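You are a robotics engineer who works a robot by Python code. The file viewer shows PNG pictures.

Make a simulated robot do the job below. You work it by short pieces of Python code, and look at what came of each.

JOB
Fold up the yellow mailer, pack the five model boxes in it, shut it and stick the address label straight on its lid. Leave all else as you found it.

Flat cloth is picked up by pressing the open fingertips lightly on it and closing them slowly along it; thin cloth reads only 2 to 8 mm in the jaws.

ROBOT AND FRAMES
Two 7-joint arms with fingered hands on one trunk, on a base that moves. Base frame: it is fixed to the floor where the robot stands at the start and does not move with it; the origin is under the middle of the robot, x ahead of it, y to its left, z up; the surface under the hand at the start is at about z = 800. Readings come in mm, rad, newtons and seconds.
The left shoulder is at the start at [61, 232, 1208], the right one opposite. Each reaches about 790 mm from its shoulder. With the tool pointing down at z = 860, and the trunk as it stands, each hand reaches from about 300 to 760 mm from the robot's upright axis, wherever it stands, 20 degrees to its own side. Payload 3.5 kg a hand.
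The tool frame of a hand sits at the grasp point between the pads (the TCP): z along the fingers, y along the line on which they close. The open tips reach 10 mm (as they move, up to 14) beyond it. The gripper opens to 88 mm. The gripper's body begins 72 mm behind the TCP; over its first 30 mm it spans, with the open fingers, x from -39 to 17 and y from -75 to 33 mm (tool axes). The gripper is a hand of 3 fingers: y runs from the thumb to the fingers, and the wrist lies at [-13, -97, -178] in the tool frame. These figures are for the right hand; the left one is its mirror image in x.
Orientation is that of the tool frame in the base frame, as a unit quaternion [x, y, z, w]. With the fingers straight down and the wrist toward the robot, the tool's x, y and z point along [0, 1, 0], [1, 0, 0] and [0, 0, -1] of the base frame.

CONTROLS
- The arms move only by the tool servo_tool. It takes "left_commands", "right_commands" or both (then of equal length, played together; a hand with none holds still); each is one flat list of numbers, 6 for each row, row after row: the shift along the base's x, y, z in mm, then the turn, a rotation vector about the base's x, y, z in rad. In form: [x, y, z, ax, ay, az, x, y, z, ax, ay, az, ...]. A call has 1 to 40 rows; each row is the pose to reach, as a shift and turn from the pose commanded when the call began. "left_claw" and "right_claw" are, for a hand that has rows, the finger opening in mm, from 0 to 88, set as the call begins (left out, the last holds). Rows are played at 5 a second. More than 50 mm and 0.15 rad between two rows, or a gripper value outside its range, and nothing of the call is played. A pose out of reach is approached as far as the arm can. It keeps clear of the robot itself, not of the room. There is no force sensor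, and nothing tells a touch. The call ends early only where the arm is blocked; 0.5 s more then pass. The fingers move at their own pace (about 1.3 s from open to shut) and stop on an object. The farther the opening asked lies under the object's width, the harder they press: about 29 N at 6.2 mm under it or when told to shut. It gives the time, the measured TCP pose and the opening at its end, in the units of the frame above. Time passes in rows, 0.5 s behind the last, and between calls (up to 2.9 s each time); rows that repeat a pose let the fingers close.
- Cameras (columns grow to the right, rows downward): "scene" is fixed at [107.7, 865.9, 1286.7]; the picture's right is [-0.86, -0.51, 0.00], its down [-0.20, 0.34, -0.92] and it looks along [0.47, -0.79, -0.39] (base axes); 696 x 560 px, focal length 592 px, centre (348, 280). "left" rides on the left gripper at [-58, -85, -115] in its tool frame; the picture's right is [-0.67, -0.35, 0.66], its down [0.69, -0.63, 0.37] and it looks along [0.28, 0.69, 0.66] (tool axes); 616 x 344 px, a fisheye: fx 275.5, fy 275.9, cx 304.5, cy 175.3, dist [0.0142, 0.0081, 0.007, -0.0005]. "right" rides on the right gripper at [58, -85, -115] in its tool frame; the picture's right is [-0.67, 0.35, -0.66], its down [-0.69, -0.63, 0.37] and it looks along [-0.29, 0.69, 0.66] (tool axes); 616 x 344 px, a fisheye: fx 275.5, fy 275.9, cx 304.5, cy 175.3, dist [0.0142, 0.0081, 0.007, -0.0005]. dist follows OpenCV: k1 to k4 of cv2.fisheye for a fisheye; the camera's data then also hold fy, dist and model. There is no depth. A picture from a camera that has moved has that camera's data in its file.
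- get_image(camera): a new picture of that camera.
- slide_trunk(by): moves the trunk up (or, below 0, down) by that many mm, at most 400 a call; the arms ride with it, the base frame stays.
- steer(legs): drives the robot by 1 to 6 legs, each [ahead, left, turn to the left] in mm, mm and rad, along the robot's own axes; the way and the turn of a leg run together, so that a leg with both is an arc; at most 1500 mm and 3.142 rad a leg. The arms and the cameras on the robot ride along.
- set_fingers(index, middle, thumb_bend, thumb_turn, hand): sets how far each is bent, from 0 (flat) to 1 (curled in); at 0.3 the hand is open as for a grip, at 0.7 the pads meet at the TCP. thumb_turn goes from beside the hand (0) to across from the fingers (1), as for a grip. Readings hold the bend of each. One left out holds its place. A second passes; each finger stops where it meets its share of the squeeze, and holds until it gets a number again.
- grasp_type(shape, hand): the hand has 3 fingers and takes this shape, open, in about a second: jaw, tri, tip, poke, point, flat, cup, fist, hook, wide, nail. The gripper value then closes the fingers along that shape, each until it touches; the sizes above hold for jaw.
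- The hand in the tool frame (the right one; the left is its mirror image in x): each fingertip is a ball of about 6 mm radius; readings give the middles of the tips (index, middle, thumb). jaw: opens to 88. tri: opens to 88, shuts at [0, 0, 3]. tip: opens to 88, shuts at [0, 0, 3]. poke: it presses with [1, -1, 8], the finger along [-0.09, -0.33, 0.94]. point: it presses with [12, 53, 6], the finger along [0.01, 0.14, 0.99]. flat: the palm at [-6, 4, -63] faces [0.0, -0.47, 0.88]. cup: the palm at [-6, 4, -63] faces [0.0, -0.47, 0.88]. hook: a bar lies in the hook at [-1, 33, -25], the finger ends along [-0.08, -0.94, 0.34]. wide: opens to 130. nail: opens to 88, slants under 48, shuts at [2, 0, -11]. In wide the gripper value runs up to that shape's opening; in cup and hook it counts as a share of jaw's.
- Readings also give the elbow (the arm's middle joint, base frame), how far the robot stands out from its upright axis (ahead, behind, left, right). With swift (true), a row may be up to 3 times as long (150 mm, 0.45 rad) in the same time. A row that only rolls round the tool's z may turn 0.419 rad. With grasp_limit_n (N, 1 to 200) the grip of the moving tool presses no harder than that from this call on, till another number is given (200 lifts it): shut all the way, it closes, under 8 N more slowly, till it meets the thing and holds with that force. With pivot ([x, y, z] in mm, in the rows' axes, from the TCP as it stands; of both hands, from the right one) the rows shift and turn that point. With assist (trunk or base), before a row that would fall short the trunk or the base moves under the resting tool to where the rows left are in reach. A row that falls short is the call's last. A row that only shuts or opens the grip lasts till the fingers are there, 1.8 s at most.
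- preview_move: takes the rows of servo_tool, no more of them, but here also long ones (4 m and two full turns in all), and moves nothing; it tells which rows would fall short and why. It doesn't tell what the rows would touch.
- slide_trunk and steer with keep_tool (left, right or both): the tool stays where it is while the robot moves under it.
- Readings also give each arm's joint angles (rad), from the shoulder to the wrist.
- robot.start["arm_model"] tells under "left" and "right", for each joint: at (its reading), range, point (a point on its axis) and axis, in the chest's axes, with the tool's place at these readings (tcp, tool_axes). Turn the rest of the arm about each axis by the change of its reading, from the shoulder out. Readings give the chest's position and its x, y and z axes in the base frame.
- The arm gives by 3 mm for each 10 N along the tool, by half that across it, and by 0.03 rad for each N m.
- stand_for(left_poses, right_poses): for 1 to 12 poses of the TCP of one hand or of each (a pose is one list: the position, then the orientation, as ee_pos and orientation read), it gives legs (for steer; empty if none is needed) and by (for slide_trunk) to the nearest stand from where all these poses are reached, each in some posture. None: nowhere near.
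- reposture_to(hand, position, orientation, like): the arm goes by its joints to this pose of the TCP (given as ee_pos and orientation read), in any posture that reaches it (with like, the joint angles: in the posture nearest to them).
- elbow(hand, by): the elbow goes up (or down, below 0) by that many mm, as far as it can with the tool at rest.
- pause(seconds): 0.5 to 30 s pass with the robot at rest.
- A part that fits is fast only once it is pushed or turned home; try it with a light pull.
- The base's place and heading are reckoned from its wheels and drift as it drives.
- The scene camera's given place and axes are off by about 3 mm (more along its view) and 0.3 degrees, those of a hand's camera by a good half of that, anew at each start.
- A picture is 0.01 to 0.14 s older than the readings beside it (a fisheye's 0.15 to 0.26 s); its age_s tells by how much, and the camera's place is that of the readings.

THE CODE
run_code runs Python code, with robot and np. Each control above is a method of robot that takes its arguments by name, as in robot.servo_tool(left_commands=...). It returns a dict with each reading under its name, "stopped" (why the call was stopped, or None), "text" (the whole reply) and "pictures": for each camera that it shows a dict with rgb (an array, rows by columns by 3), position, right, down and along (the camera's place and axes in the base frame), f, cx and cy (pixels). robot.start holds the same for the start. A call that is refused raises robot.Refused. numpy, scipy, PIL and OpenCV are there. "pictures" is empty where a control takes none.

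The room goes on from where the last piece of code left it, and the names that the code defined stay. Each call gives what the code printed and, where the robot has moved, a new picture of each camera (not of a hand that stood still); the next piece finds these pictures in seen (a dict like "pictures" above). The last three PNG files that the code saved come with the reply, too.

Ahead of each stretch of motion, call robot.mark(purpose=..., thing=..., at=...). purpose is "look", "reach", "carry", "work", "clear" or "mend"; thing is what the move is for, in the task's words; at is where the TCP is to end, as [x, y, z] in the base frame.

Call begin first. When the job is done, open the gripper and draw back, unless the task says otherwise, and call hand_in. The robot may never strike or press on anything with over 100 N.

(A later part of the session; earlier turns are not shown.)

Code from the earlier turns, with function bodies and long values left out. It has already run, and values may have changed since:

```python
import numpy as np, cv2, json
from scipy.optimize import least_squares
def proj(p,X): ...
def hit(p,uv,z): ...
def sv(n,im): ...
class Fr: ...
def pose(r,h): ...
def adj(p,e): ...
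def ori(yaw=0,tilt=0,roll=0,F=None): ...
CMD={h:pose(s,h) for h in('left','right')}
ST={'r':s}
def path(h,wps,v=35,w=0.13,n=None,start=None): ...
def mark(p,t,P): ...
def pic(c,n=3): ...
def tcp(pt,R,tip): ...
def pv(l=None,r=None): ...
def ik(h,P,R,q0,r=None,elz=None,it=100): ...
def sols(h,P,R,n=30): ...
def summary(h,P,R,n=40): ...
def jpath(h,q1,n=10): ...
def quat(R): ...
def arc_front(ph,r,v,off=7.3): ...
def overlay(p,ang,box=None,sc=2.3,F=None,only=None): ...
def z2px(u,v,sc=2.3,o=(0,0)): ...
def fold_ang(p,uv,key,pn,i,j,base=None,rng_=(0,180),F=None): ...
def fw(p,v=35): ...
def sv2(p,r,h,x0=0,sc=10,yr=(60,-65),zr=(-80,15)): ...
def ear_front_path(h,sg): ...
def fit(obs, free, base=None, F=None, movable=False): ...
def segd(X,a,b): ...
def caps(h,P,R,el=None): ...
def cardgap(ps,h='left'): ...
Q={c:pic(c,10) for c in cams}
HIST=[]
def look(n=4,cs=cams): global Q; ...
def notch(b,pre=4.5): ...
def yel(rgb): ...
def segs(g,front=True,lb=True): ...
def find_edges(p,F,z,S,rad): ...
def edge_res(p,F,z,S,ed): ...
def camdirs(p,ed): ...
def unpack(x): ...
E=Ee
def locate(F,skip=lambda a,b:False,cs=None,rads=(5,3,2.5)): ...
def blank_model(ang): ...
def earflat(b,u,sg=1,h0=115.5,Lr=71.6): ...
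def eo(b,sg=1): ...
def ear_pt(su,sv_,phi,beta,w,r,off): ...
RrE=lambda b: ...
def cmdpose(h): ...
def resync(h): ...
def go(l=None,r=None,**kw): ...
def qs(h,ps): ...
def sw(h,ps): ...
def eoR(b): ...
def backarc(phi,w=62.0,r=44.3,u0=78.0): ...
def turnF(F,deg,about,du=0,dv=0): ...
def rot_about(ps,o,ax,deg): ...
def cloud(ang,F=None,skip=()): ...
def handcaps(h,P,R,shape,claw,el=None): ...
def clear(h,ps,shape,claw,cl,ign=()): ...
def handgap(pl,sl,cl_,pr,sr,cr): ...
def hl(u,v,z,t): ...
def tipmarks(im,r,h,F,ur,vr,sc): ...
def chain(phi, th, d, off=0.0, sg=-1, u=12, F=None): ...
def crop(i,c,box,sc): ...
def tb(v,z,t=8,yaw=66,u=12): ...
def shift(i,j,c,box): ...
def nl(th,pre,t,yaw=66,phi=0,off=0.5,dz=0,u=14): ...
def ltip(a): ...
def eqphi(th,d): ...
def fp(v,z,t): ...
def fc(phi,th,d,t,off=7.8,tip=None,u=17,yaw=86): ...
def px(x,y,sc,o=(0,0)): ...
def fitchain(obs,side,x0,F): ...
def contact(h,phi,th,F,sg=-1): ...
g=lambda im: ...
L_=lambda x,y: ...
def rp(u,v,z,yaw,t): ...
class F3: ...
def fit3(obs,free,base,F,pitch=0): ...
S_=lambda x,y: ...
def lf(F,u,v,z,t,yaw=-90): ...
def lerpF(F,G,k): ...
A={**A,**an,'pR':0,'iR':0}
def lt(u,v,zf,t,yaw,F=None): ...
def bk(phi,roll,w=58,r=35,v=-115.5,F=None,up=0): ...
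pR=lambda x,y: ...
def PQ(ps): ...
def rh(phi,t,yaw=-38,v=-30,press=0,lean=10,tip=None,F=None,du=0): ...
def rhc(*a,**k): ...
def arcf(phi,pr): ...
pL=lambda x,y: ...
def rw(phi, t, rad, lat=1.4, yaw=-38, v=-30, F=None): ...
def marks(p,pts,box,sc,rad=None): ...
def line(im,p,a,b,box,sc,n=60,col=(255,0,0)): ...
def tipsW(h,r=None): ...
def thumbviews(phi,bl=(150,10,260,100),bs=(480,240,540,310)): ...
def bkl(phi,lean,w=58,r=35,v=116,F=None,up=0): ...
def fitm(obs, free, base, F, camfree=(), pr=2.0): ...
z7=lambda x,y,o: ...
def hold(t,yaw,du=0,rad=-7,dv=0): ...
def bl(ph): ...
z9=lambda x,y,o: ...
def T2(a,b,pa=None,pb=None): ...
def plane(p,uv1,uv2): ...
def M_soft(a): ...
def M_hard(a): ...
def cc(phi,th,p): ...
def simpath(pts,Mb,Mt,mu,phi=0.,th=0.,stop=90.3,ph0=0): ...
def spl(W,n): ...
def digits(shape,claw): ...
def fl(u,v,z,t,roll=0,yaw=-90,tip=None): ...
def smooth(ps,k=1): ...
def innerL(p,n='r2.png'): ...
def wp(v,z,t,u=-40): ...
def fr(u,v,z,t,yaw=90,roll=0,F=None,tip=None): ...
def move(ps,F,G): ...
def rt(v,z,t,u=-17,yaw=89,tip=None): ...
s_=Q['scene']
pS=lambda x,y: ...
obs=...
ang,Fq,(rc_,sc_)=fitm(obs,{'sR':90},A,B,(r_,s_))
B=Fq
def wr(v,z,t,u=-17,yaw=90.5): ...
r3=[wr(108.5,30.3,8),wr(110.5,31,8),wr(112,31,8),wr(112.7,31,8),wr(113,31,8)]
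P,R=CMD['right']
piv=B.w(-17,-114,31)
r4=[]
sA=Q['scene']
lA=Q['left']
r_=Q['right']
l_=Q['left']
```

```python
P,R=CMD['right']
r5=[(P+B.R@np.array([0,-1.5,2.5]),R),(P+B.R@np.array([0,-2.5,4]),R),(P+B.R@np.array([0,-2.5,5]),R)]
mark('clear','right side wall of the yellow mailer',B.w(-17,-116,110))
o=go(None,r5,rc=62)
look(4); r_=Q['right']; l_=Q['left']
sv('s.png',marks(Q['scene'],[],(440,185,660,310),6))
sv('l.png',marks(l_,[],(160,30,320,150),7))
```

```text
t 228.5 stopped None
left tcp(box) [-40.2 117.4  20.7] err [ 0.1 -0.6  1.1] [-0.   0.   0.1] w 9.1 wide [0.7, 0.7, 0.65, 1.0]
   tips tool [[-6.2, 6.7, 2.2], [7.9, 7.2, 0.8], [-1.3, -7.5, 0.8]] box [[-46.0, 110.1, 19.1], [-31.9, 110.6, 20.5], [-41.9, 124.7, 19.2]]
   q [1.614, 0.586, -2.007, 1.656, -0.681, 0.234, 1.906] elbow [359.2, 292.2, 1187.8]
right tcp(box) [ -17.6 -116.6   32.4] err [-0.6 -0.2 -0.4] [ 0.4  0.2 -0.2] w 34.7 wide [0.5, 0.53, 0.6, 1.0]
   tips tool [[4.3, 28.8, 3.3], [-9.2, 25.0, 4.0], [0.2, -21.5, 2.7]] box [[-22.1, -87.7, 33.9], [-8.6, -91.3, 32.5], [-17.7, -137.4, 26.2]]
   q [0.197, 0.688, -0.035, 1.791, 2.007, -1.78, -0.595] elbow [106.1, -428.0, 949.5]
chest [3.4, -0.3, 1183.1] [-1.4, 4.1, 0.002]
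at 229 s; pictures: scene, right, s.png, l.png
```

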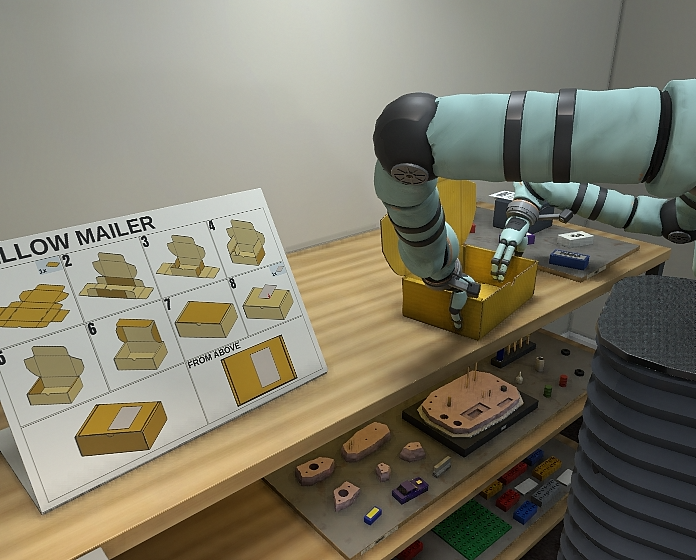

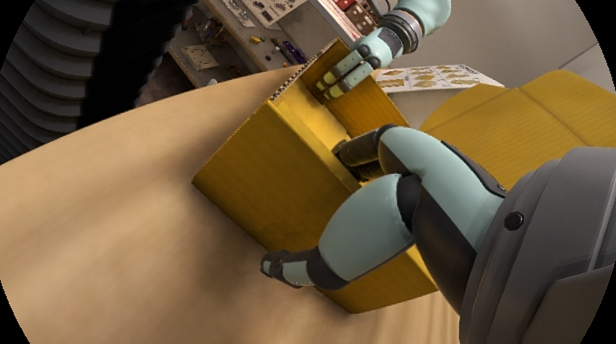

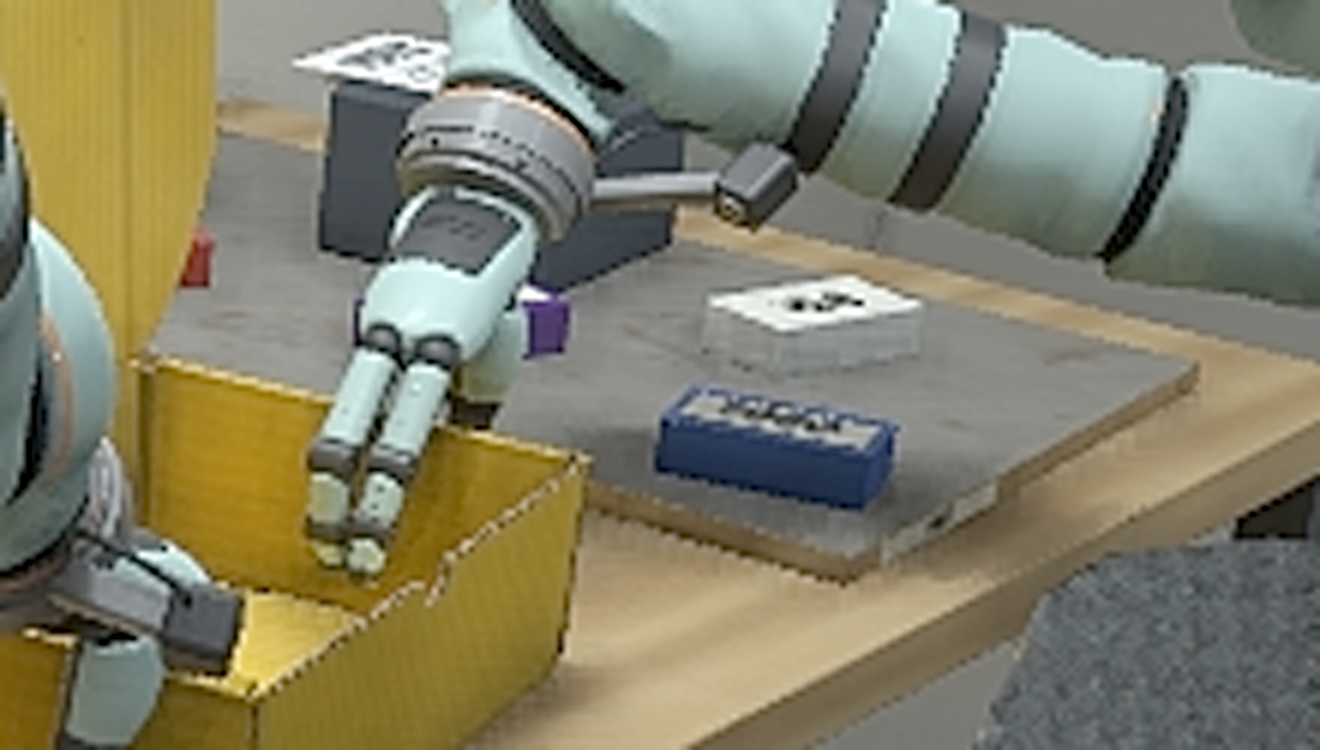

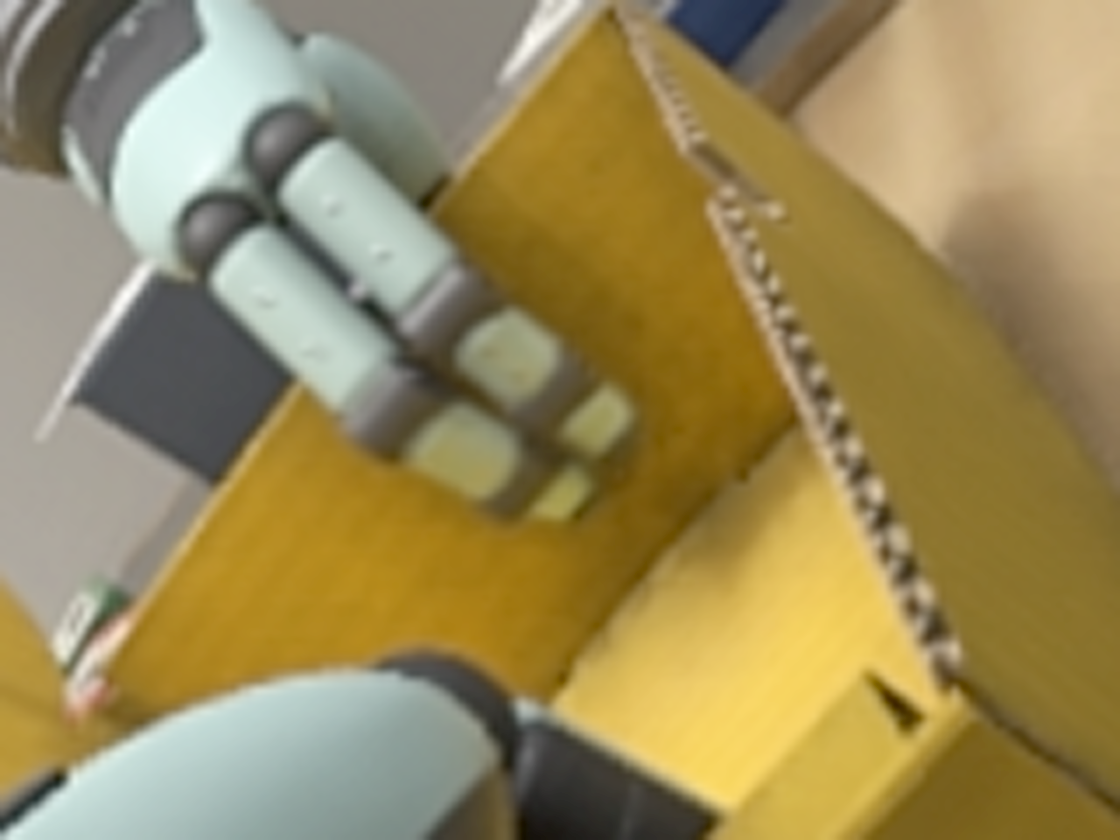

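```python
print(len(HIST))
W0=Fr(0,0,0.0)
tg={'blue':[310,-445,838],'purple':[465,-530,838],'white':[320,-610,838],'red':[600,-570,838],'green':[670,-700,838],'label':[480,-690,890]}
for i,(r,raw) in enumerate(HIST):
    p=raw['right']; s=''
    for n,X in tg.items():
        X=np.array(X,float); d=X-p['position']
        if d@p['along']>20:
            uv=proj(p,X)
            if 20<uv[0]<590 and 15<uv[1]<330: s+=f' {n}({uv[0]:.0f},{uv[1]:.0f};{np.linalg.norm(d):.0f})'
    if s: print(i,r['clock'],s)
st=robot.start['pictures']['scene']
sv('s.png',marks(st,[],(430,180,680,300),5))
```

```text
76
9 77.9  purple(458,326;429) red(450,266;530) green(464,269;674)
10 81.2  red(453,272;538) green(467,274;683)
34 139.9  blue(103,76;166)
35 141.7  blue(110,38;146)
44 168.2  purple(422,278;468) red(413,214;549) green(427,205;692) label(471,271;610)
45 169.5  purple(433,276;461) red(421,211;543) green(434,203;687) label(480,269;606)
46 171.2  purple(437,288;463) red(425,222;540) green(437,212;684) label(483,279;609)
47 172.5  purple(409,283;471) red(393,223;557) green(405,216;701) label(455,274;616)
48 174.0  purple(421,284;467) red(406,222;550) green(418,214;694) label(467,275;613)
49 175.5  purple(439,285;462) red(429,218;539) green(442,208;682) label(486,276;607)
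50 178.1  purple(440,285;461) red(430,217;538) green(443,207;681) label(487,276;606)
51 182.8  purple(440,285;461) red(430,217;538) green(443,207;682) label(487,276;606)
52 183.9  purple(457,294;457) red(454,223;532) green(468,212;675) label(506,288;602)
53 184.8  purple(461,288;455) red(459,216;529) green(473,206;672) label(510,283;600)
54 186.1  purple(460,288;455) red(457,216;529) green(472,206;672) label(509,283;599)
55 189.2  purple(459,289;456) red(457,217;530) green(471,206;673) label(508,283;601)
56 192.9  purple(459,289;456) red(457,217;530) green(471,207;673) label(509,284;601)
57 194.7  purple(459,289;456) red(457,217;530) green(471,207;673) label(508,283;600)
58 195.8  purple(459,289;456) red(457,217;530) green(472,206;673) label(509,283;600)
59 198.7  purple(460,289;455) red(458,217;529) green(472,206;672) label(509,283;599)
60 200.3  purple(461,289;455) red(458,217;529) green(472,206;672) label(510,283;600)
61 201.3  purple(459,289;456) red(457,217;529) green(471,206;672) label(508,283;600)
62 201.3  purple(459,289;456) red(457,217;529) green(471,206;672) label(508,283;600)
63 202.9  purple(459,288;456) red(457,216;530) green(471,206;673) label(508,282;600)
64 204.5  purple(460,289;455) red(458,217;529) green(472,206;672) label(509,283;600)
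65 205.8  purple(459,288;457) red(456,217;531) green(471,206;674) label(508,283;601)
66 208.2  purple(460,289;454) red(458,217;528) green(472,206;671) label(509,284;598)
67 209.5  purple(460,289;453) red(458,217;527) green(472,207;670) label(509,284;598)
68 211.9  purple(431,327;474) red(430,261;552) green(447,252;694) label(483,323;613)
69 216.3  blue(159,178;164)
at 229 s; pictures: s.png
```

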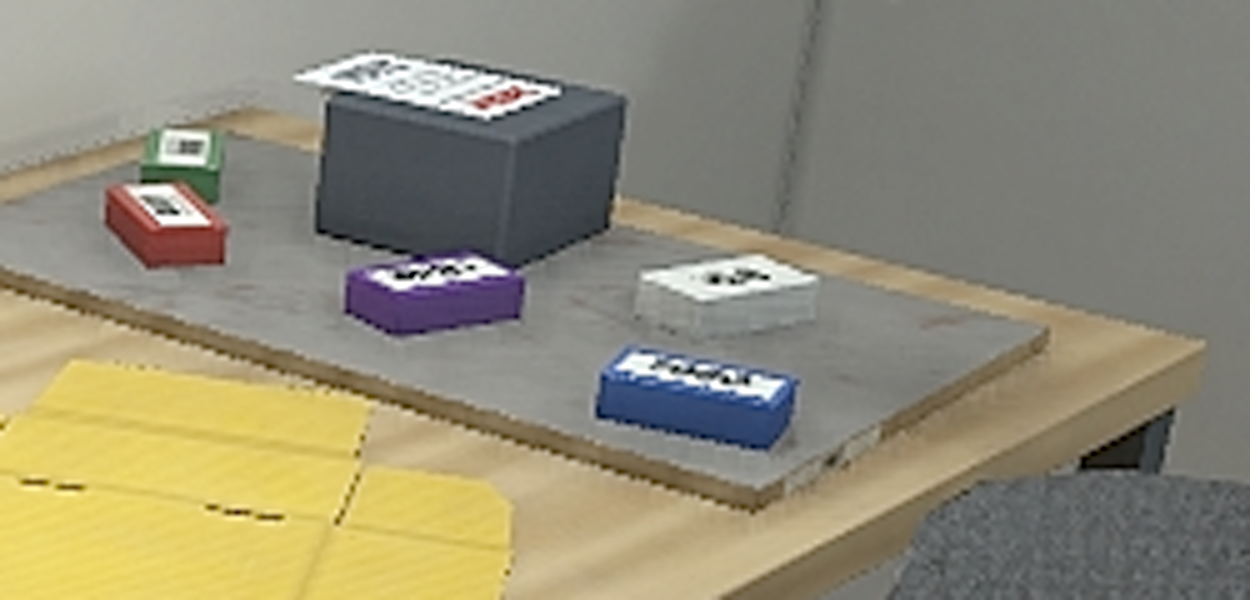

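```python
sc0=adj(st,E['scene']); r69=adj(HIST[69][1]['right'],E['right']); r44=adj(HIST[44][1]['right'],E['right'])
def cub(x):
    cx,cy,a,L,W,Hh,z0=x; c,s=np.cos(np.radians(a)),np.sin(np.radians(a))
    return np.array([[cx+c*i*L/2-s*j*W/2,cy+s*i*L/2+c*j*W/2,z0+k*Hh] for k in(1,0) for i,j in((-1,-1),(1,-1),(1,1),(-1,1))])
def fitcub(obs,x0,zs=0.3,show_=True,sz=None):
    x=np.array(x0,float)
    for it in range(3):
        C=cub(x); idx=[]
        for p,uv,top in obs:
            q=proj(p,C[:4] if top else C[4:]); idx.append(np.linalg.norm(q-uv,axis=1).argmin()+(0 if top else 4))
        def rs(y):
            C=cub(y); e=[proj(p,C[i])-uv for (p,uv,t),i in zip(obs,idx)]
            return np.r_[np.concatenate(e),(y[6]-x0[6])/zs,(y[3:6]-np.array(x0[3:6]))/(sz or 50)]
        o=least_squares(rs,x); x=o.x
    if show_: print(np.round(x,1),'rms',round(float(np.sqrt(np.mean(o.fun**2))),2),idx)
    return x
p5=lambda x,y:(np.array([x,y])+.5)/5-.5+[430,180]
def so(T,Bt_): return [(sc0,p5(*q),1) for q in T]+[(sc0,p5(*q),0) for q in Bt_]
ob={'blue':so([(622,347),(800,377),(777,412),(598,380)],[(596,415),(772,450),(794,413)]),
'purple':so([(346,268),(390,296),(525,273),(478,251)],[(346,308),(390,336),(523,312)]),
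'white':so([(637,273),(698,300),(818,277),(757,254)],[(635,312),(697,340),(815,313)]),
'red':so([(105,187),(178,181),(226,228),(148,233)],[(106,220),(148,268),(226,263)]),
'green':so([(150,128),(223,130),(218,170),(141,165)],[(218,205)])}
rb_=[(r69,pR(*q),1) for q in[(313,271),(494,444),(437,535),(217,331)]]+[(r69,pR(*q),0) for q in[(196,382),(401,569)]]
xb=fitcub(ob['blue']+rb_,[310,-445,0,80,42,24,812],zs=20)
fitcub(ob['blue'],[310,-445,0,80,42,24,xb[6]]); fitcub(rb_,[310,-445,0,80,42,24,xb[6]])
MB={'blue':xb}
for n,a in(('purple',50),('white',55),('red',-40),('green',-55)):
    MB[n]=fitcub(ob[n],[*tg[n][:2],a,80,42,24,xb[6]])
def drawcub(im,p,x,box,sc,col=(255,0,0)):
    C=cub(x)
    for i in range(4):
        line(im,p,C[i],C[(i+1)%4],box,sc,20,col); line(im,p,C[i],C[i+4],box,sc,8,col)
    return im
bx=(430,180,680,300); im=marks(sc0,[],bx,5)
for x in MB.values(): drawcub(im,sc0,x,bx,5)
sv('s.png',im)
bx=(380,230,470,344); im=marks(r44,[],bx,8); drawcub(im,r44,MB['purple'],bx,8); sv('r.png',im)
```

```text
[ 305.1 -436.9   -2.7   74.3   40.8   20.4  812.1] rms 0.88 [np.int64(1), np.int64(0), np.int64(3), np.int64(2), np.int64(6), np.int64(7), np.int64(4), np.int64(3), np.int64(2), np.int64(1), np.int64(0), np.int64(4), np.int64(5)]
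[ 3.036e+02 -4.433e+02 -1.000e-01  7.620e+01  4.940e+01  1.710e+01
  8.121e+02] rms 0.21 [np.int64(1), np.int64(0), np.int64(3), np.int64(2), np.int64(6), np.int64(7), np.int64(4)]
[ 305.4 -437.5   -2.9   73.7   40.3   21.2  812.1] rms 0.14 [np.int64(3), np.int64(2), np.int64(1), np.int64(0), np.int64(4), np.int64(5)]
[ 443.7 -523.6   52.4   77.9   37.4   20.2  812.1] rms 0.35 [np.int64(1), np.int64(2), np.int64(3), np.int64(0), np.int64(5), np.int64(6), np.int64(7)]
[ 319.9 -593.    56.2   77.5   40.5   19.2  812.1] rms 0.29 [np.int64(1), np.int64(2), np.int64(3), np.int64(0), np.int64(5), np.int64(6), np.int64(7)]
[ 597.  -562.6  -52.7   81.2   40.4   18.9  812.1] rms 0.26 [np.int64(2), np.int64(1), np.int64(0), np.int64(3), np.int64(6), np.int64(7), np.int64(4)]
[ 632.7 -627.1  -27.5   56.4   57.    30.7  812.1] rms 1.54 [np.int64(1), np.int64(0), np.int64(0), np.int64(3), np.int64(4)]
at 229 s; pictures: s.png, r.png
```

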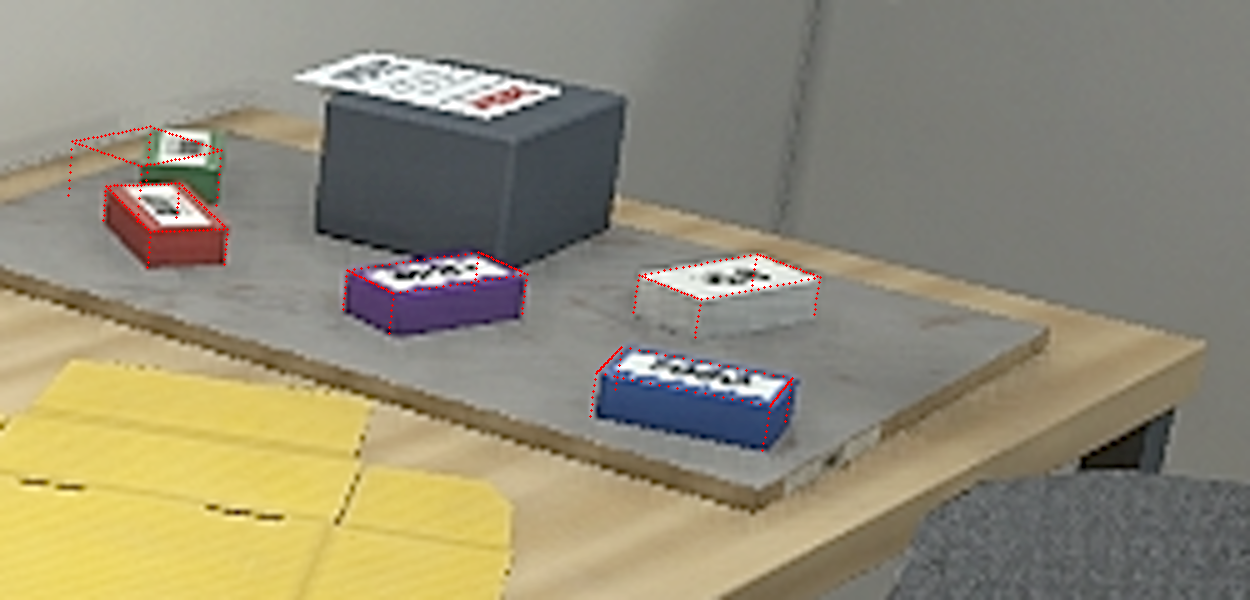

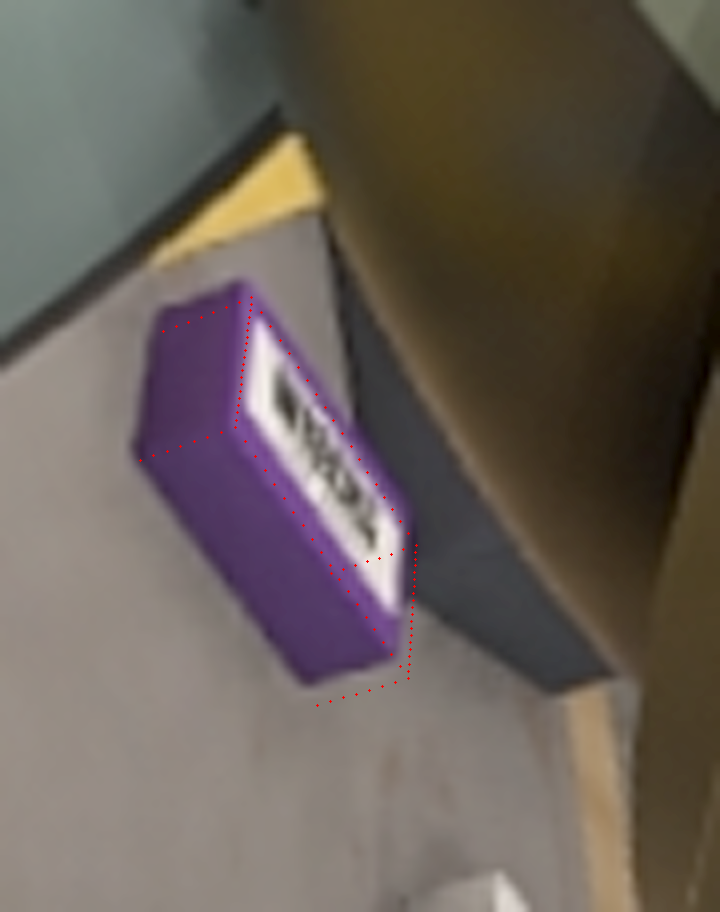

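```python
np.set_printoptions(suppress=True,linewidth=160)
p8=lambda x,y:(np.array([x,y])+.5)/8-.5+[380,230]
op=[(r44,p8(*q),1) for q in[(246,282),(236,428),(398,655),(412,520)]]+[(r44,p8(*q),0) for q in[(156,313),(132,447),(307,686)]]
MB['purple']=fitcub(ob['purple']+op,[444,-524,52,74,41,21,812],sz=1.5)
MB['white']=fitcub(ob['white'],[320,-593,56,74,41,21,812],sz=0.3)
MB['red']=fitcub(ob['red'],[597,-563,-53,74,41,21,812],sz=0.3)
MB['green']=fitcub(ob['green'],[655,-690,-75,74,41,21,812],sz=0.3)
MB['blue']=np.array([305.4,-437.5,-2.9,74,41,21,812])
DSP=fitcub(so([(327,97),(513,140),(627,97)],[(316,233),(612,228)]),[480,-680,-17,125,100,78,812])
LB=np.array([hit(sc0,p5(*q),DSP[5]+DSP[6]+0.5) for q in[(293,77),(370,52),(562,91),(492,119)]]); print(np.round(LB),np.round(np.linalg.norm(LB-np.roll(LB,1,0),axis=1)))
bx=(430,180,680,300); im=marks(sc0,[],bx,5)
for x in list(MB.values())+[DSP]: drawcub(im,sc0,x,bx,5)
sv('s.png',im)
for n,x in MB.items():
    for dy in(-180,-90,0,90,180):
        yaw=x[2]+dy
        if -70<yaw<115:
            ps=(np.array([x[0],x[1],822.]),ori(yaw,0,0,W0)); print(n,'len' if dy%180==0 else 'wid',round(yaw),sw('right',[ps]),pv(r=[(ps[0]+[0,0,90],ps[1]),ps])[:110])
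```

```text
[ 446.2 -522.6   52.4   74.9   40.    20.7  812. ] rms 0.8 [np.int64(1), np.int64(2), np.int64(3), np.int64(0), np.int64(5), np.int64(6), np.int64(7), np.int64(1), np.int64(2), np.int64(3), np.int64(0), np.int64(5), np.int64(6), np.int64(7)]
[ 319.5 -590.1   54.5   74.    41.    21.   812. ] rms 0.4 [np.int64(1), np.int64(2), np.int64(3), np.int64(0), np.int64(5), np.int64(6), np.int64(7)]
[ 595.6 -558.8  -51.2   74.    41.    21.   812. ] rms 0.43 [np.int64(2), np.int64(1), np.int64(0), np.int64(3), np.int64(6), np.int64(7), np.int64(4)]
[ 625.1 -667.   -72.4   74.    41.    21.   812. ] rms 0.22 [np.int64(2), np.int64(1), np.int64(0), np.int64(3), np.int64(4)]
[ 466.4 -662.4  -15.3  106.8  117.    72.4  812. ] rms 0.25 [np.int64(2), np.int64(3), np.int64(0), np.int64(6), np.int64(4)]
[[ 563. -652.  885.]
 [ 543. -726.  885.]
 [ 432. -696.  885.]
 [ 449. -622.  885.]] [117.  77. 115.  76.]
blue len -3 [324.] every row is in reach
blue wid 87 [440.] every row is in reach
purple wid -38 [434.] every row is in reach
purple len 52 [541.] every row is in reach
white wid -36 [405.] every row is in reach
white len 54 [529.] every row is in reach
red len -51 [569.] every row is in reach
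red wid 39 [646.] right hand would fall short: row 1, 2 (row 1: the arm is stretched; short by 43.0 mm and 0.087 rad; the last p
green wid 18 [702.] right hand would fall short: row 1, 2 (row 1: the arm is stretched; short by 132.0 mm and 0.314 rad; no clear 
green len 108 [826.] right hand would fall short: row 1, 2 (row 1: the arm is stretched; short by 246.0 mm and 0.244 rad; no clear
at 229 s; pictures: scene, s.png
```

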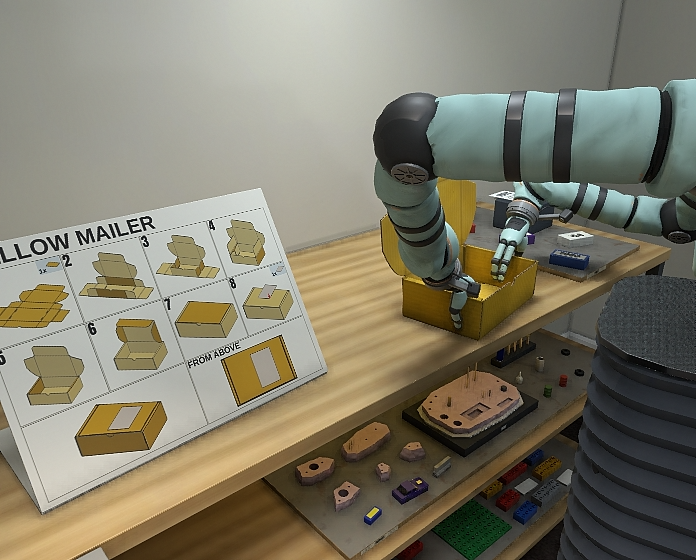

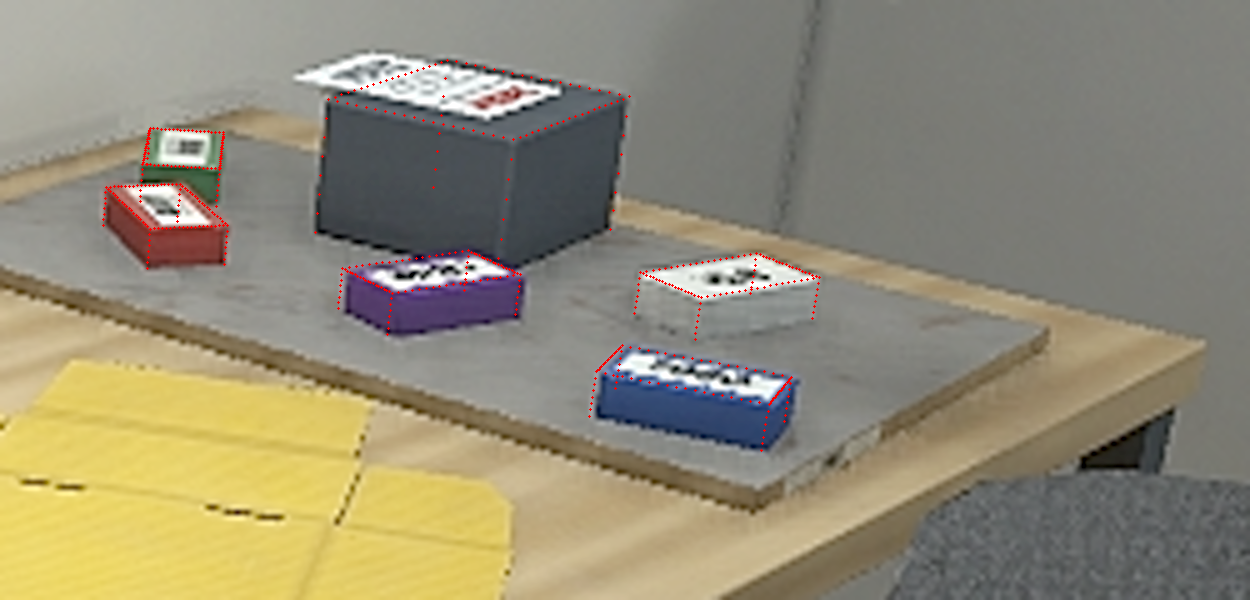

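```python
x=MB['green']
for t,ro in((0,0),(15,0),(25,0),(15,20),(25,20),(15,-20)):
    ps=(np.array([x[0],x[1],823.]),ori(x[2],t,ro,W0)); print('len',t,ro,sw('right',[ps]),np.round(ps[0]+ps[1]@[-13,-97,-178]),pv(r=[ps])[40:],'|',robot.stand_for(right_poses=PQ([ps]))['text'].replace('\n',' '))
for t,ro in((15,0),(15,-20),(25,-25)):
    ps=(np.array([x[0],x[1],823.]),ori(x[2]+90,t,ro,W0)); print('wid',t,ro,sw('right',[ps]),np.round(ps[0]+ps[1]@[-13,-97,-178]),pv(r=[ps])[40:],'|',robot.stand_for(right_poses=PQ([ps]))['text'].replace('\n',' '))
print({k:v for k,v in robot.start.items() if k not in('pictures','arm_model','text')})
```

```text
len 0 0 [659.] [ 583. -579. 1001.] 1: the arm is stretched; short by 55.0 mm and 0.314 rad; the last pose is in reach with the trunk moved by -250.0 mm; with assist the robot looks for a place from which the rows are in reach) | legs: [[0.0, -75.0, 0.0], [0.0, 0.0, 0.262]] by: -200.0
len 15 0 [638.] [ 570. -538.  970.] 1: the arm is stretched; short by 34.0 mm and 0.209 rad; the last pose is in reach with the trunk moved by -150.0 mm; with assist the robot looks for a place from which the rows are in reach) | legs: [[0.0, -75.0, 0.0], [0.0, 0.0, 0.262]] by: -200.0
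len 25 0 [632.] [ 563. -515.  943.] 1: the arm is stretched; short by 28.0 mm and 0.157 rad; the last pose is in reach with the trunk moved by -150.0 mm; with assist the robot looks for a place from which the rows are in reach) | legs: [[0.0, -75.0, 0.0]] by: -200.0
len 15 20 [611.] [ 514. -560.  955.] 1: the arm is stretched; short by 14.0 mm and 0.07 rad; the last pose is in reach with the trunk moved by -100.0 mm; with assist the robot looks for a place from which the rows are in reach) | legs: [[0.0, -75.0, 0.0]] by: -200.0
len 25 20 [606.] [ 508. -540.  930.] 1: the arm is stretched; short by 16.0 mm and 0.087 rad; the last pose is in reach with the trunk moved by -100.0 mm; with assist the robot looks for a place from which the rows are in reach) | legs: [[0.0, -75.0, 0.0]] by: -200.0
len 15 -20 [681.] [ 630. -521.  964.] 1: the arm is stretched; short by 61.0 mm and 0.367 rad; the last pose is in reach with the trunk moved by -250.0 mm; with assist the robot looks for a place from which the rows are in reach) | legs: [[0.0, -75.0, 0.0], [0.0, 0.0, 0.262]] by: -200.0
wid 15 0 [693.] [ 496. -722.  970.] 1: the arm is stretched; short by 156.0 mm and 0.367 rad; the last pose is in reach with the trunk moved by -250.0 mm; with assist the robot looks for a place from which the rows are in reach) | legs: [[-75.0, -300.0, 0.0]] by: -200.0
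wid 15 -20 [644.] [ 479. -662.  964.] 1: the arm is stretched; short by 79.0 mm and 0.209 rad; the last pose is in reach with the trunk moved by -200.0 mm; with assist the robot looks for a place from which the rows are in reach) | legs: [[-75.0, -225.0, 0.0]] by: -200.0
wid 25 -25 [635.] [ 455. -655.  933.] 1: the arm is stretched; short by 64.0 mm and 0.192 rad; the last pose is in reach with the trunk moved by -150.0 mm; with assist the robot looks for a place from which the rows are in reach) | legs: [[0.0, -75.0, 0.0]] by: -200.0
{'stopped': None, 'clock': 0.0, 'left_ee_pos': [465.1, -49.5, 1094.4], 'left_orientation': [0.707, 0.707, 0.001, -0.001], 'left_grip_width': 87.6, 'left_shape': 'jaw', 'left_bend': [0.3, 0.3, 0.3, 0.97], 'left_fingertips': [[-4.6, 48.8, 1.8], [9.4, 50.2, 2.1], [-0.4, -49.5, 0.7]], 'left_joint angles': [2.065, 0.588, -1.538, 1.799, -2.316, 1.635, -1.92], 'left_elbow': [336.3, 246.6, 1331.6], 'right_ee_pos': [305.2, -440.5, 1017.4], 'right_orientation': [0.707, 0.707, 0.0, -0.001], 'right_grip_width': 87.8, 'right_shape': 'jaw', 'right_bend': [0.3, 0.3, 0.3, 0.97], 'right_fingertips': [[4.7, 50.0, 1.8], [-9.3, 50.9, 3.0], [-0.4, -49.8, 0.6]], 'right_joint angles': [0.384, 2.55, -0.991, 2.409, 0.251, -0.014, 1.894], 'right_elbow': [22.0, -429.9, 1419.1], 'trunk travel left (down, up)': [-260.0, 194.0], 'robot x, y, heading': [-1.4, 4.1, 0.002], 'stands out': [529.0, 230.0, 311.0, 516.0], 'chest position': [2.7, -1.8, 1184.4], 'chest axes': [[0.9947, 0.0002, -0.1029], [0.0, 1.0, 0.0015], [0.1029, -0.0015, 0.9947]]}
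at 229 s; pictures: scene
```

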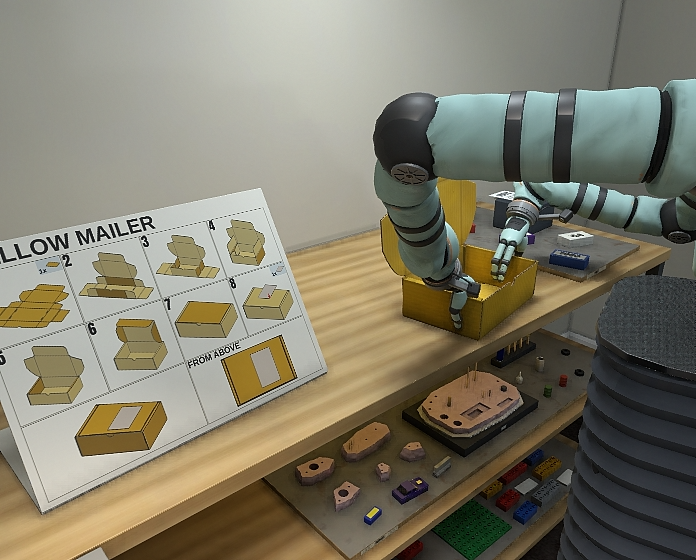

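```python
def flow(h,wps,v=40,w=0.14,k=1,start=None,n=None):
    s=start or CMD[h]; return smooth([s]+path(h,wps,v=v,w=w,start=s,n=n),k)[1:]
def above(ps,dz): return (ps[0]+[0,0,dz],ps[1])
def grasp_of(x,yaw,t=0,roll=0,z=826.): return (np.array([x[0],x[1],z]),ori(yaw,t,roll,W0))
A['pR']=A['iR']=90; A['sR']=90; A['f']=89; A['b']=86
gb=grasp_of(MB['blue'],87.1)
P,R=CMD['right']
rr=flow('right',[(P+[0,0,62],R),(B.w(-45,-175,108),ori(85,4,0,W0)),above(gb,62),above(gb,14)+(30,),gb+(9,)],v=38)
P,R=CMD['left']
lw=(B.w(-25,235,165),ori(-85,12,0,B))
l=[(P+[0,0,1],R),(P+[0,0,3],R)]+flow('left',[(P+[0,0,72],R,25),(B.w(-35,160,135),ori(-88,8,0,B)),lw],v=30,start=(P+[0,0,3],R))
print(len(l),len(rr),pv(l,rr),cardgap(l))
cl=cloud(A); print(clear('right',rr,'jaw',62,cl)); print(clear('left',l,'jaw',40,cl))
for P,R in rr: print(np.round(P),end=' ')
```

```text
10 11 every row is in reach (np.float64(159.65555362219564), 'fore', 0)
[(21, 'ix1', 'iR'), (18, 'ix1', 'pR'), (21, 'md1', 'sR'), (36, 'md1', 'sR'), (62, 'md1', 'pR'), (93, 'md1', 'sR'), (122, 'md1', 'pR'), (136, 'md2', 'sR'), (138, 'md2', 'pR'), (138, 'md2', 'sR'), (138, 'md2', 'sR')]
[(2, 'palm2', 'pL'), (4, 'palm2', 'pL'), (10, 'md1', 'iL'), (10, 'md1', 'iL'), (13, 'md1', 'pL'), (30, 'ix1', 'pL'), (51, 'ix1', 'pL'), (73, 'ix1', 'sL'), (97, 'ix1', 'pL'), (102, 'md2', 'wL')]
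[ 391. -258.  866.] [ 384. -269.  891.] [ 369. -292.  902.] [ 352. -322.  904.] [ 338. -354.  901.] [ 326. -386.  896.] [ 314. -415.  889.] [ 307. -433.  873.] [ 305. -438.  852.] [ 305. -438.  836.] [ 305. -438.  826.]
at 229 s; pictures: scene
```

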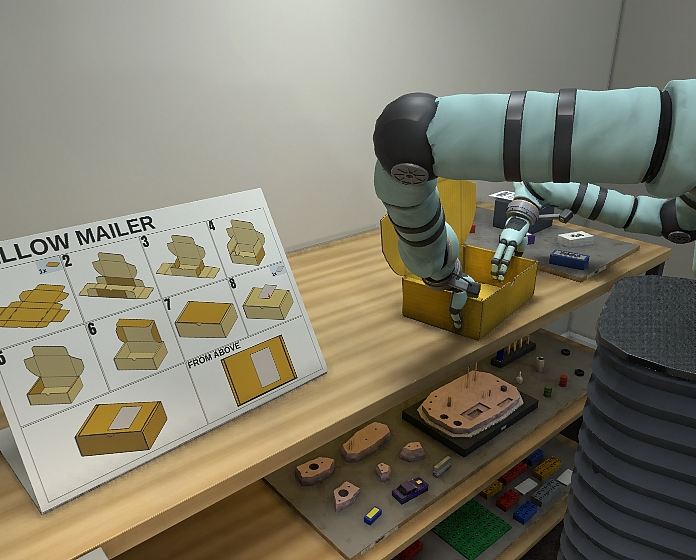

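```python
l=[l[0]]+l
mark('reach','blue model box',gb[0])
o=go(l,rr,lc=44,rc=64)
look(3); r_=Q['right']; l_=Q['left']
full=(0,0,616,344)
im=marks(r_,[],full,2); drawcub(im,r_,MB['blue'],full,2); sv('r.png',im)
sv('l.png',overlay(Q['left'],A,None,2.3))
sv('s.png',overlay(Q['scene'],A,(360,130,640,360),3.7))
```

```text
t 231.4 stopped None
left tcp(box) [-27.3 231.8 166.2] err [-2.3 -3.2  1.2] [ 0.1 -0.1 -0.2] w 43.6 wide [0.5, 0.51, 0.51, 1.0]
   tips tool [[-4.7, 28.3, 2.4], [9.3, 27.7, 2.9], [-0.2, -29.0, 2.5]] box [[-29.6, 203.3, 169.7], [-15.7, 204.9, 169.1], [-29.8, 259.5, 157.8]]
   q [1.665, 1.129, -1.792, 1.864, -0.684, 0.646, 1.658] elbow [293.1, 420.9, 1249.4]
right tcp(box) [ -76.6 -308.8   25.8] err [-0.5 -0.7 -0.2] [ 0.1 -0.1  0.2] w 63.1 wide [0.41, 0.41, 0.42, 0.99]
   tips tool [[4.9, 38.9, 3.0], [-9.2, 37.8, 3.1], [-0.2, -38.8, 1.7]] box [[-85.3, -270.6, 22.9], [-71.1, -270.3, 22.8], [-72.6, -347.4, 24.0]]
   q [-0.086, 0.918, 0.248, 1.665, 2.271, -2.035, -0.888] elbow [29.1, -481.7, 1002.8]
chest [3.5, -0.3, 1184.1] [-1.4, 4.1, 0.002]
at 231 s; pictures: scene, right, left, r.png, l.png, s.png
```

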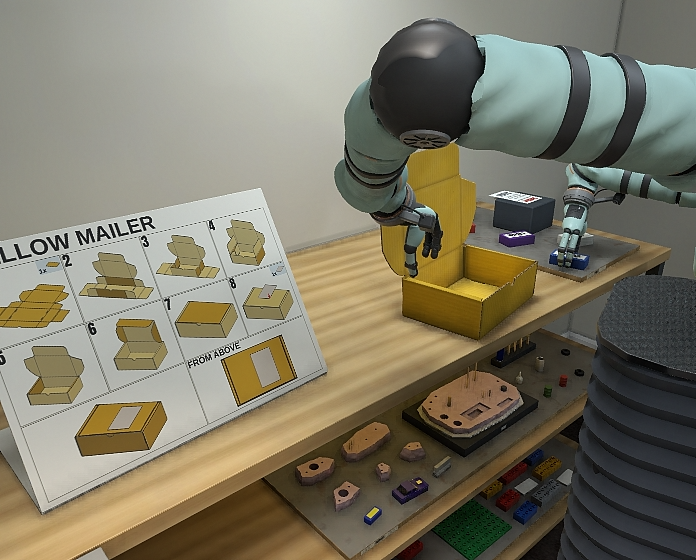

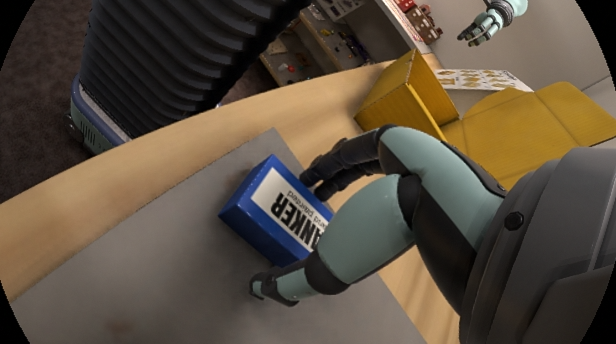

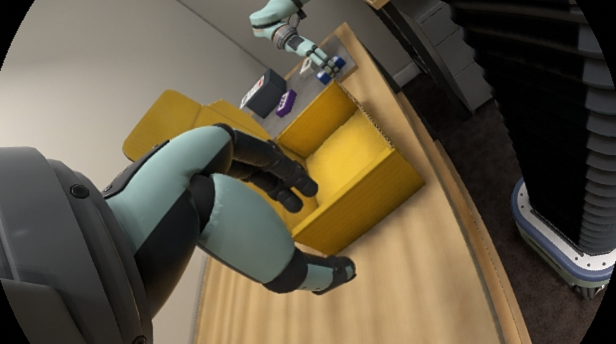

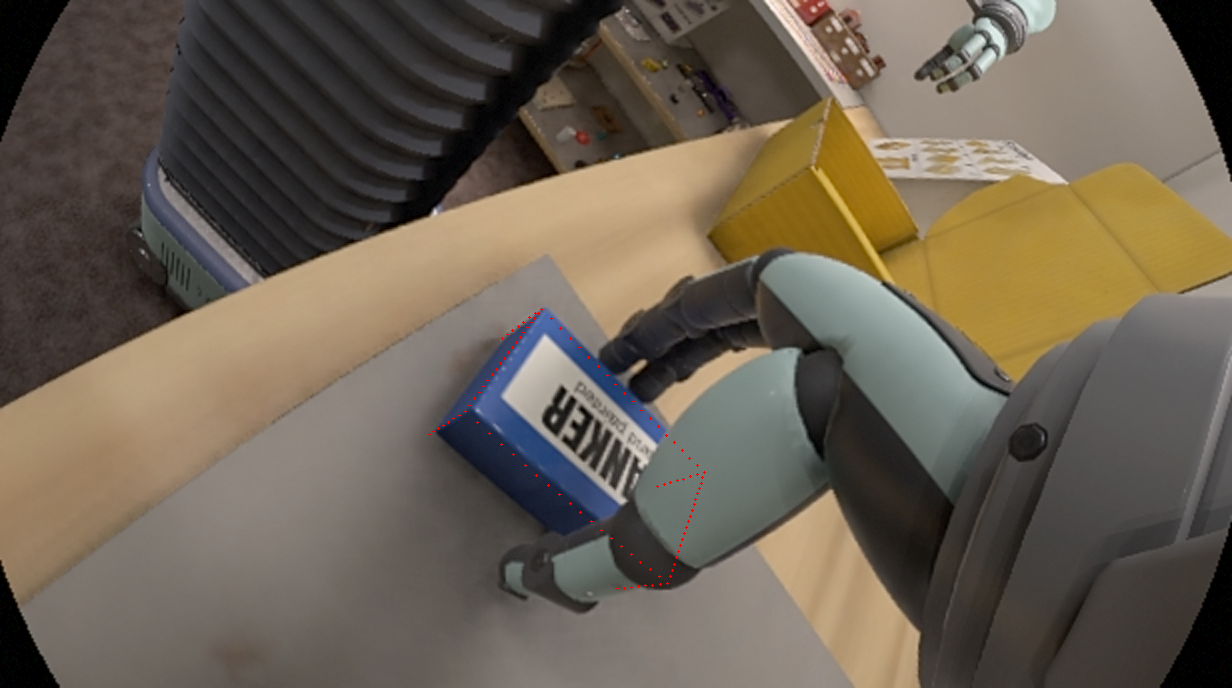

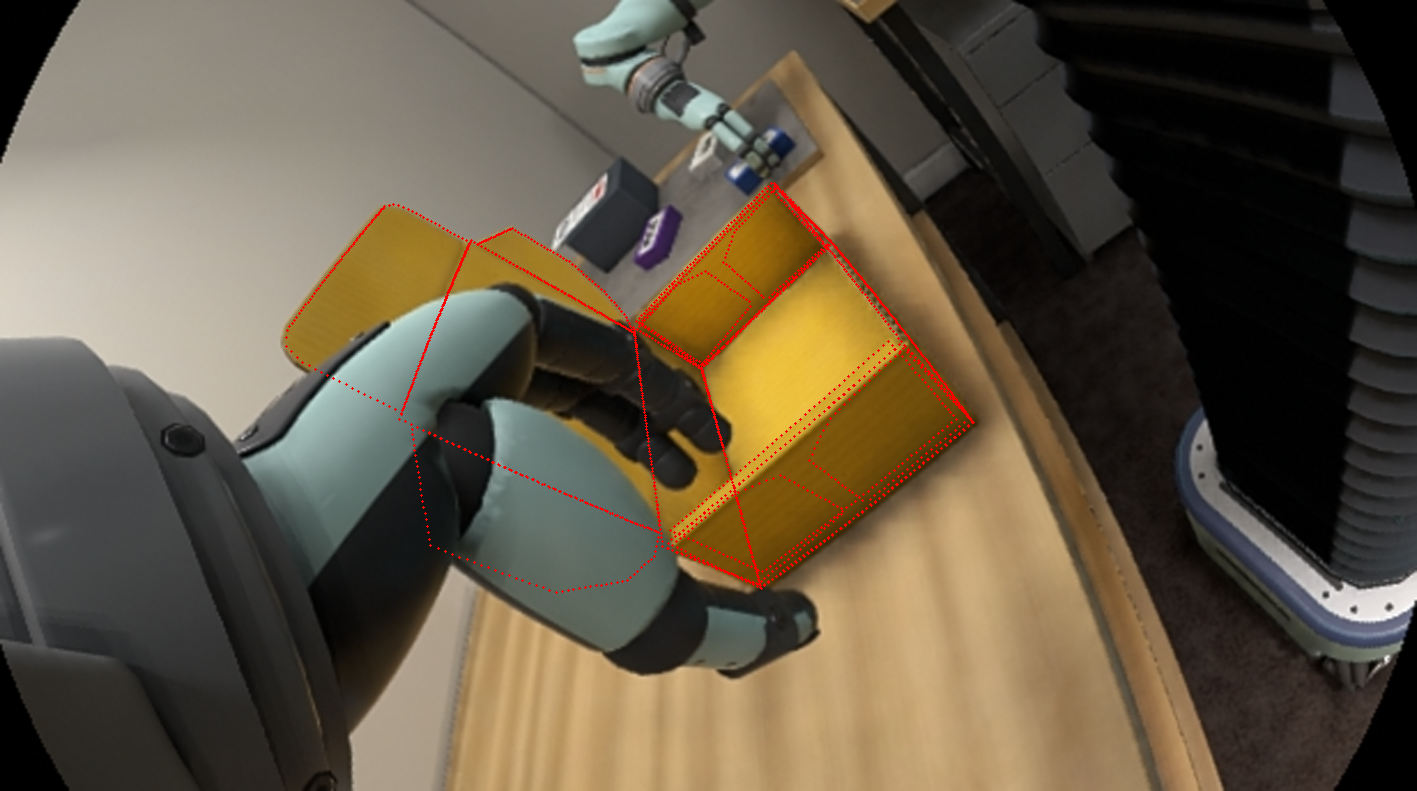

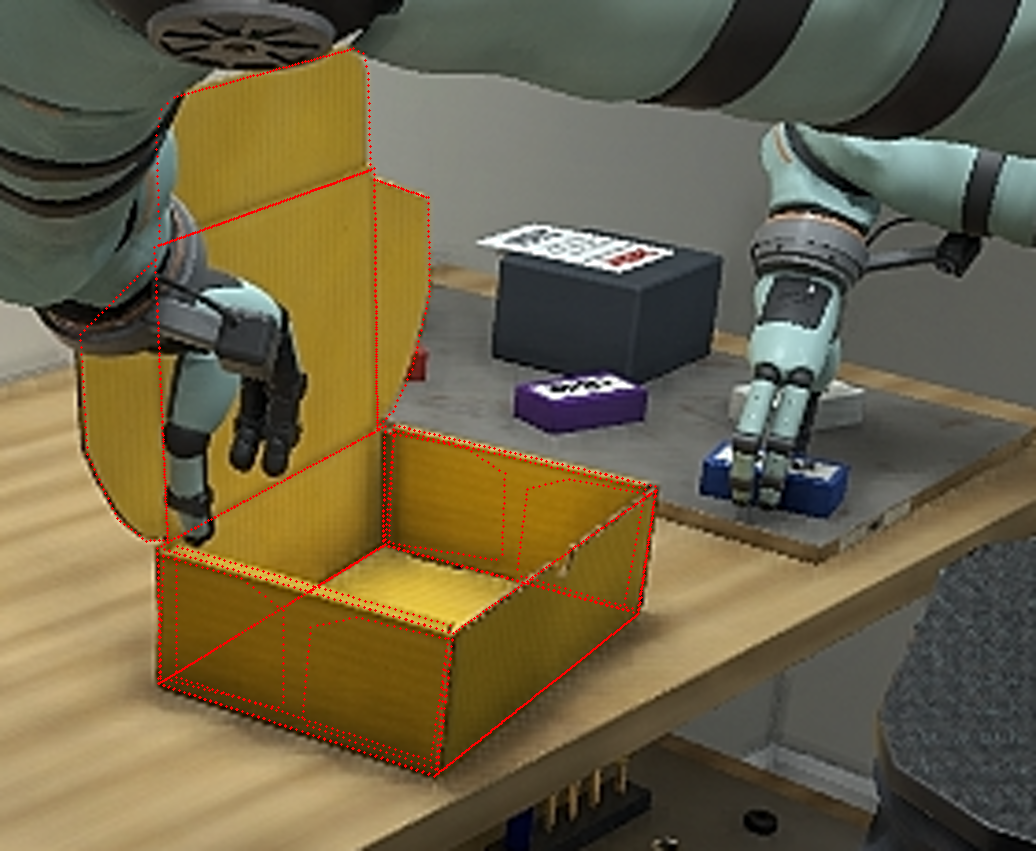

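```python
o=go(None,[CMD['right']],rc=0,grasp_limit_n=12)
def place(u,v,yaw,z=816.3,t=0): return (B.w(u,v,z-800),ori(yaw,t,0,B))
pb=place(0,24,90)
P,R=CMD['right']
rr=flow('right',[(P+[0,0,30],R,25),(B.w(-45,-215,108),ori(88,0,0,B)),(B.w(-10,-70,116),pb[1]),above(pb,70),above(pb,12)+(28,),pb+(7,)],v=42)
print(len(rr),pv(r=rr),clear('right',rr,'jaw',41,cloud(A)))
def boxclear(ps,dims,off,cl):
    T,N=cl; gx=np.array([[i*dims[0]/2,j*dims[1]/2,off-k*21] for i in np.linspace(-1,1,7) for j in np.linspace(-1,1,7) for k in(0,1)])
    return [round(float(T.query(P+gx@R.T)[0].min())-1) for P,R in ps]
print(boxclear(rr,(74,41),14,cloud(A,skip=('base',))))
```

```text
t 233.3 stopped None
left tcp(box) [-27.1 231.7 165.8] err [-2.1 -3.3  0.8] [ 0.2 -0.  -0.2] w 43.6 wide [0.5, 0.51, 0.51, 1.0]
   tips tool [[-4.7, 28.3, 2.4], [9.3, 27.7, 2.9], [-0.2, -29.0, 2.5]] box [[-29.4, 203.2, 169.3], [-15.5, 204.9, 168.6], [-29.6, 259.5, 157.4]]
   q [1.665, 1.129, -1.794, 1.864, -0.686, 0.648, 1.658] elbow [293.1, 420.9, 1249.4]
right tcp(box) [ -77.7 -310.1   26.6] err [-1.6 -2.   0.6] [ 0.1 -0.1  0.2] w 36.1 wide [0.54, 0.53, 0.53, 1.0]
   tips tool [[4.6, 24.3, 3.2], [-9.4, 24.0, 2.4], [-0.4, -25.0, 2.0]] box [[-84.7, -286.4, 23.4], [-70.7, -285.3, 24.3], [-74.9, -335.0, 24.5]]
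   q [-0.086, 0.92, 0.25, 1.665, 2.271, -2.037, -0.888] elbow [29.2, -486.3, 1004.8]
chest [3.8, -0.8, 1184.1] [-1.4, 4.1, 0.002]
14 every row is in reach [(136, 'md2', 'sR'), (116, 'md2', 'pR'), (92, 'md2', 'pR'), (66, 'md1', 'pR'), (37, 'ix1', 'pR'), (27, 'ix1', 'pR'), (29, 'th1', 'pR'), (35, 'th1', 'iR'), (43, 'wrist', 't'), (38, 'wrist', 'lid'), (34, 'wrist', 'lid'), (27, 'md1', 'base'), (12, 'ix1', 'base'), (5, 'md1', 'base')]
[160, 139, 109, 75, 41, 23, 24, 38, 38, 39, 40, 39, 39, 39]
at 233 s; pictures: scene, right
```

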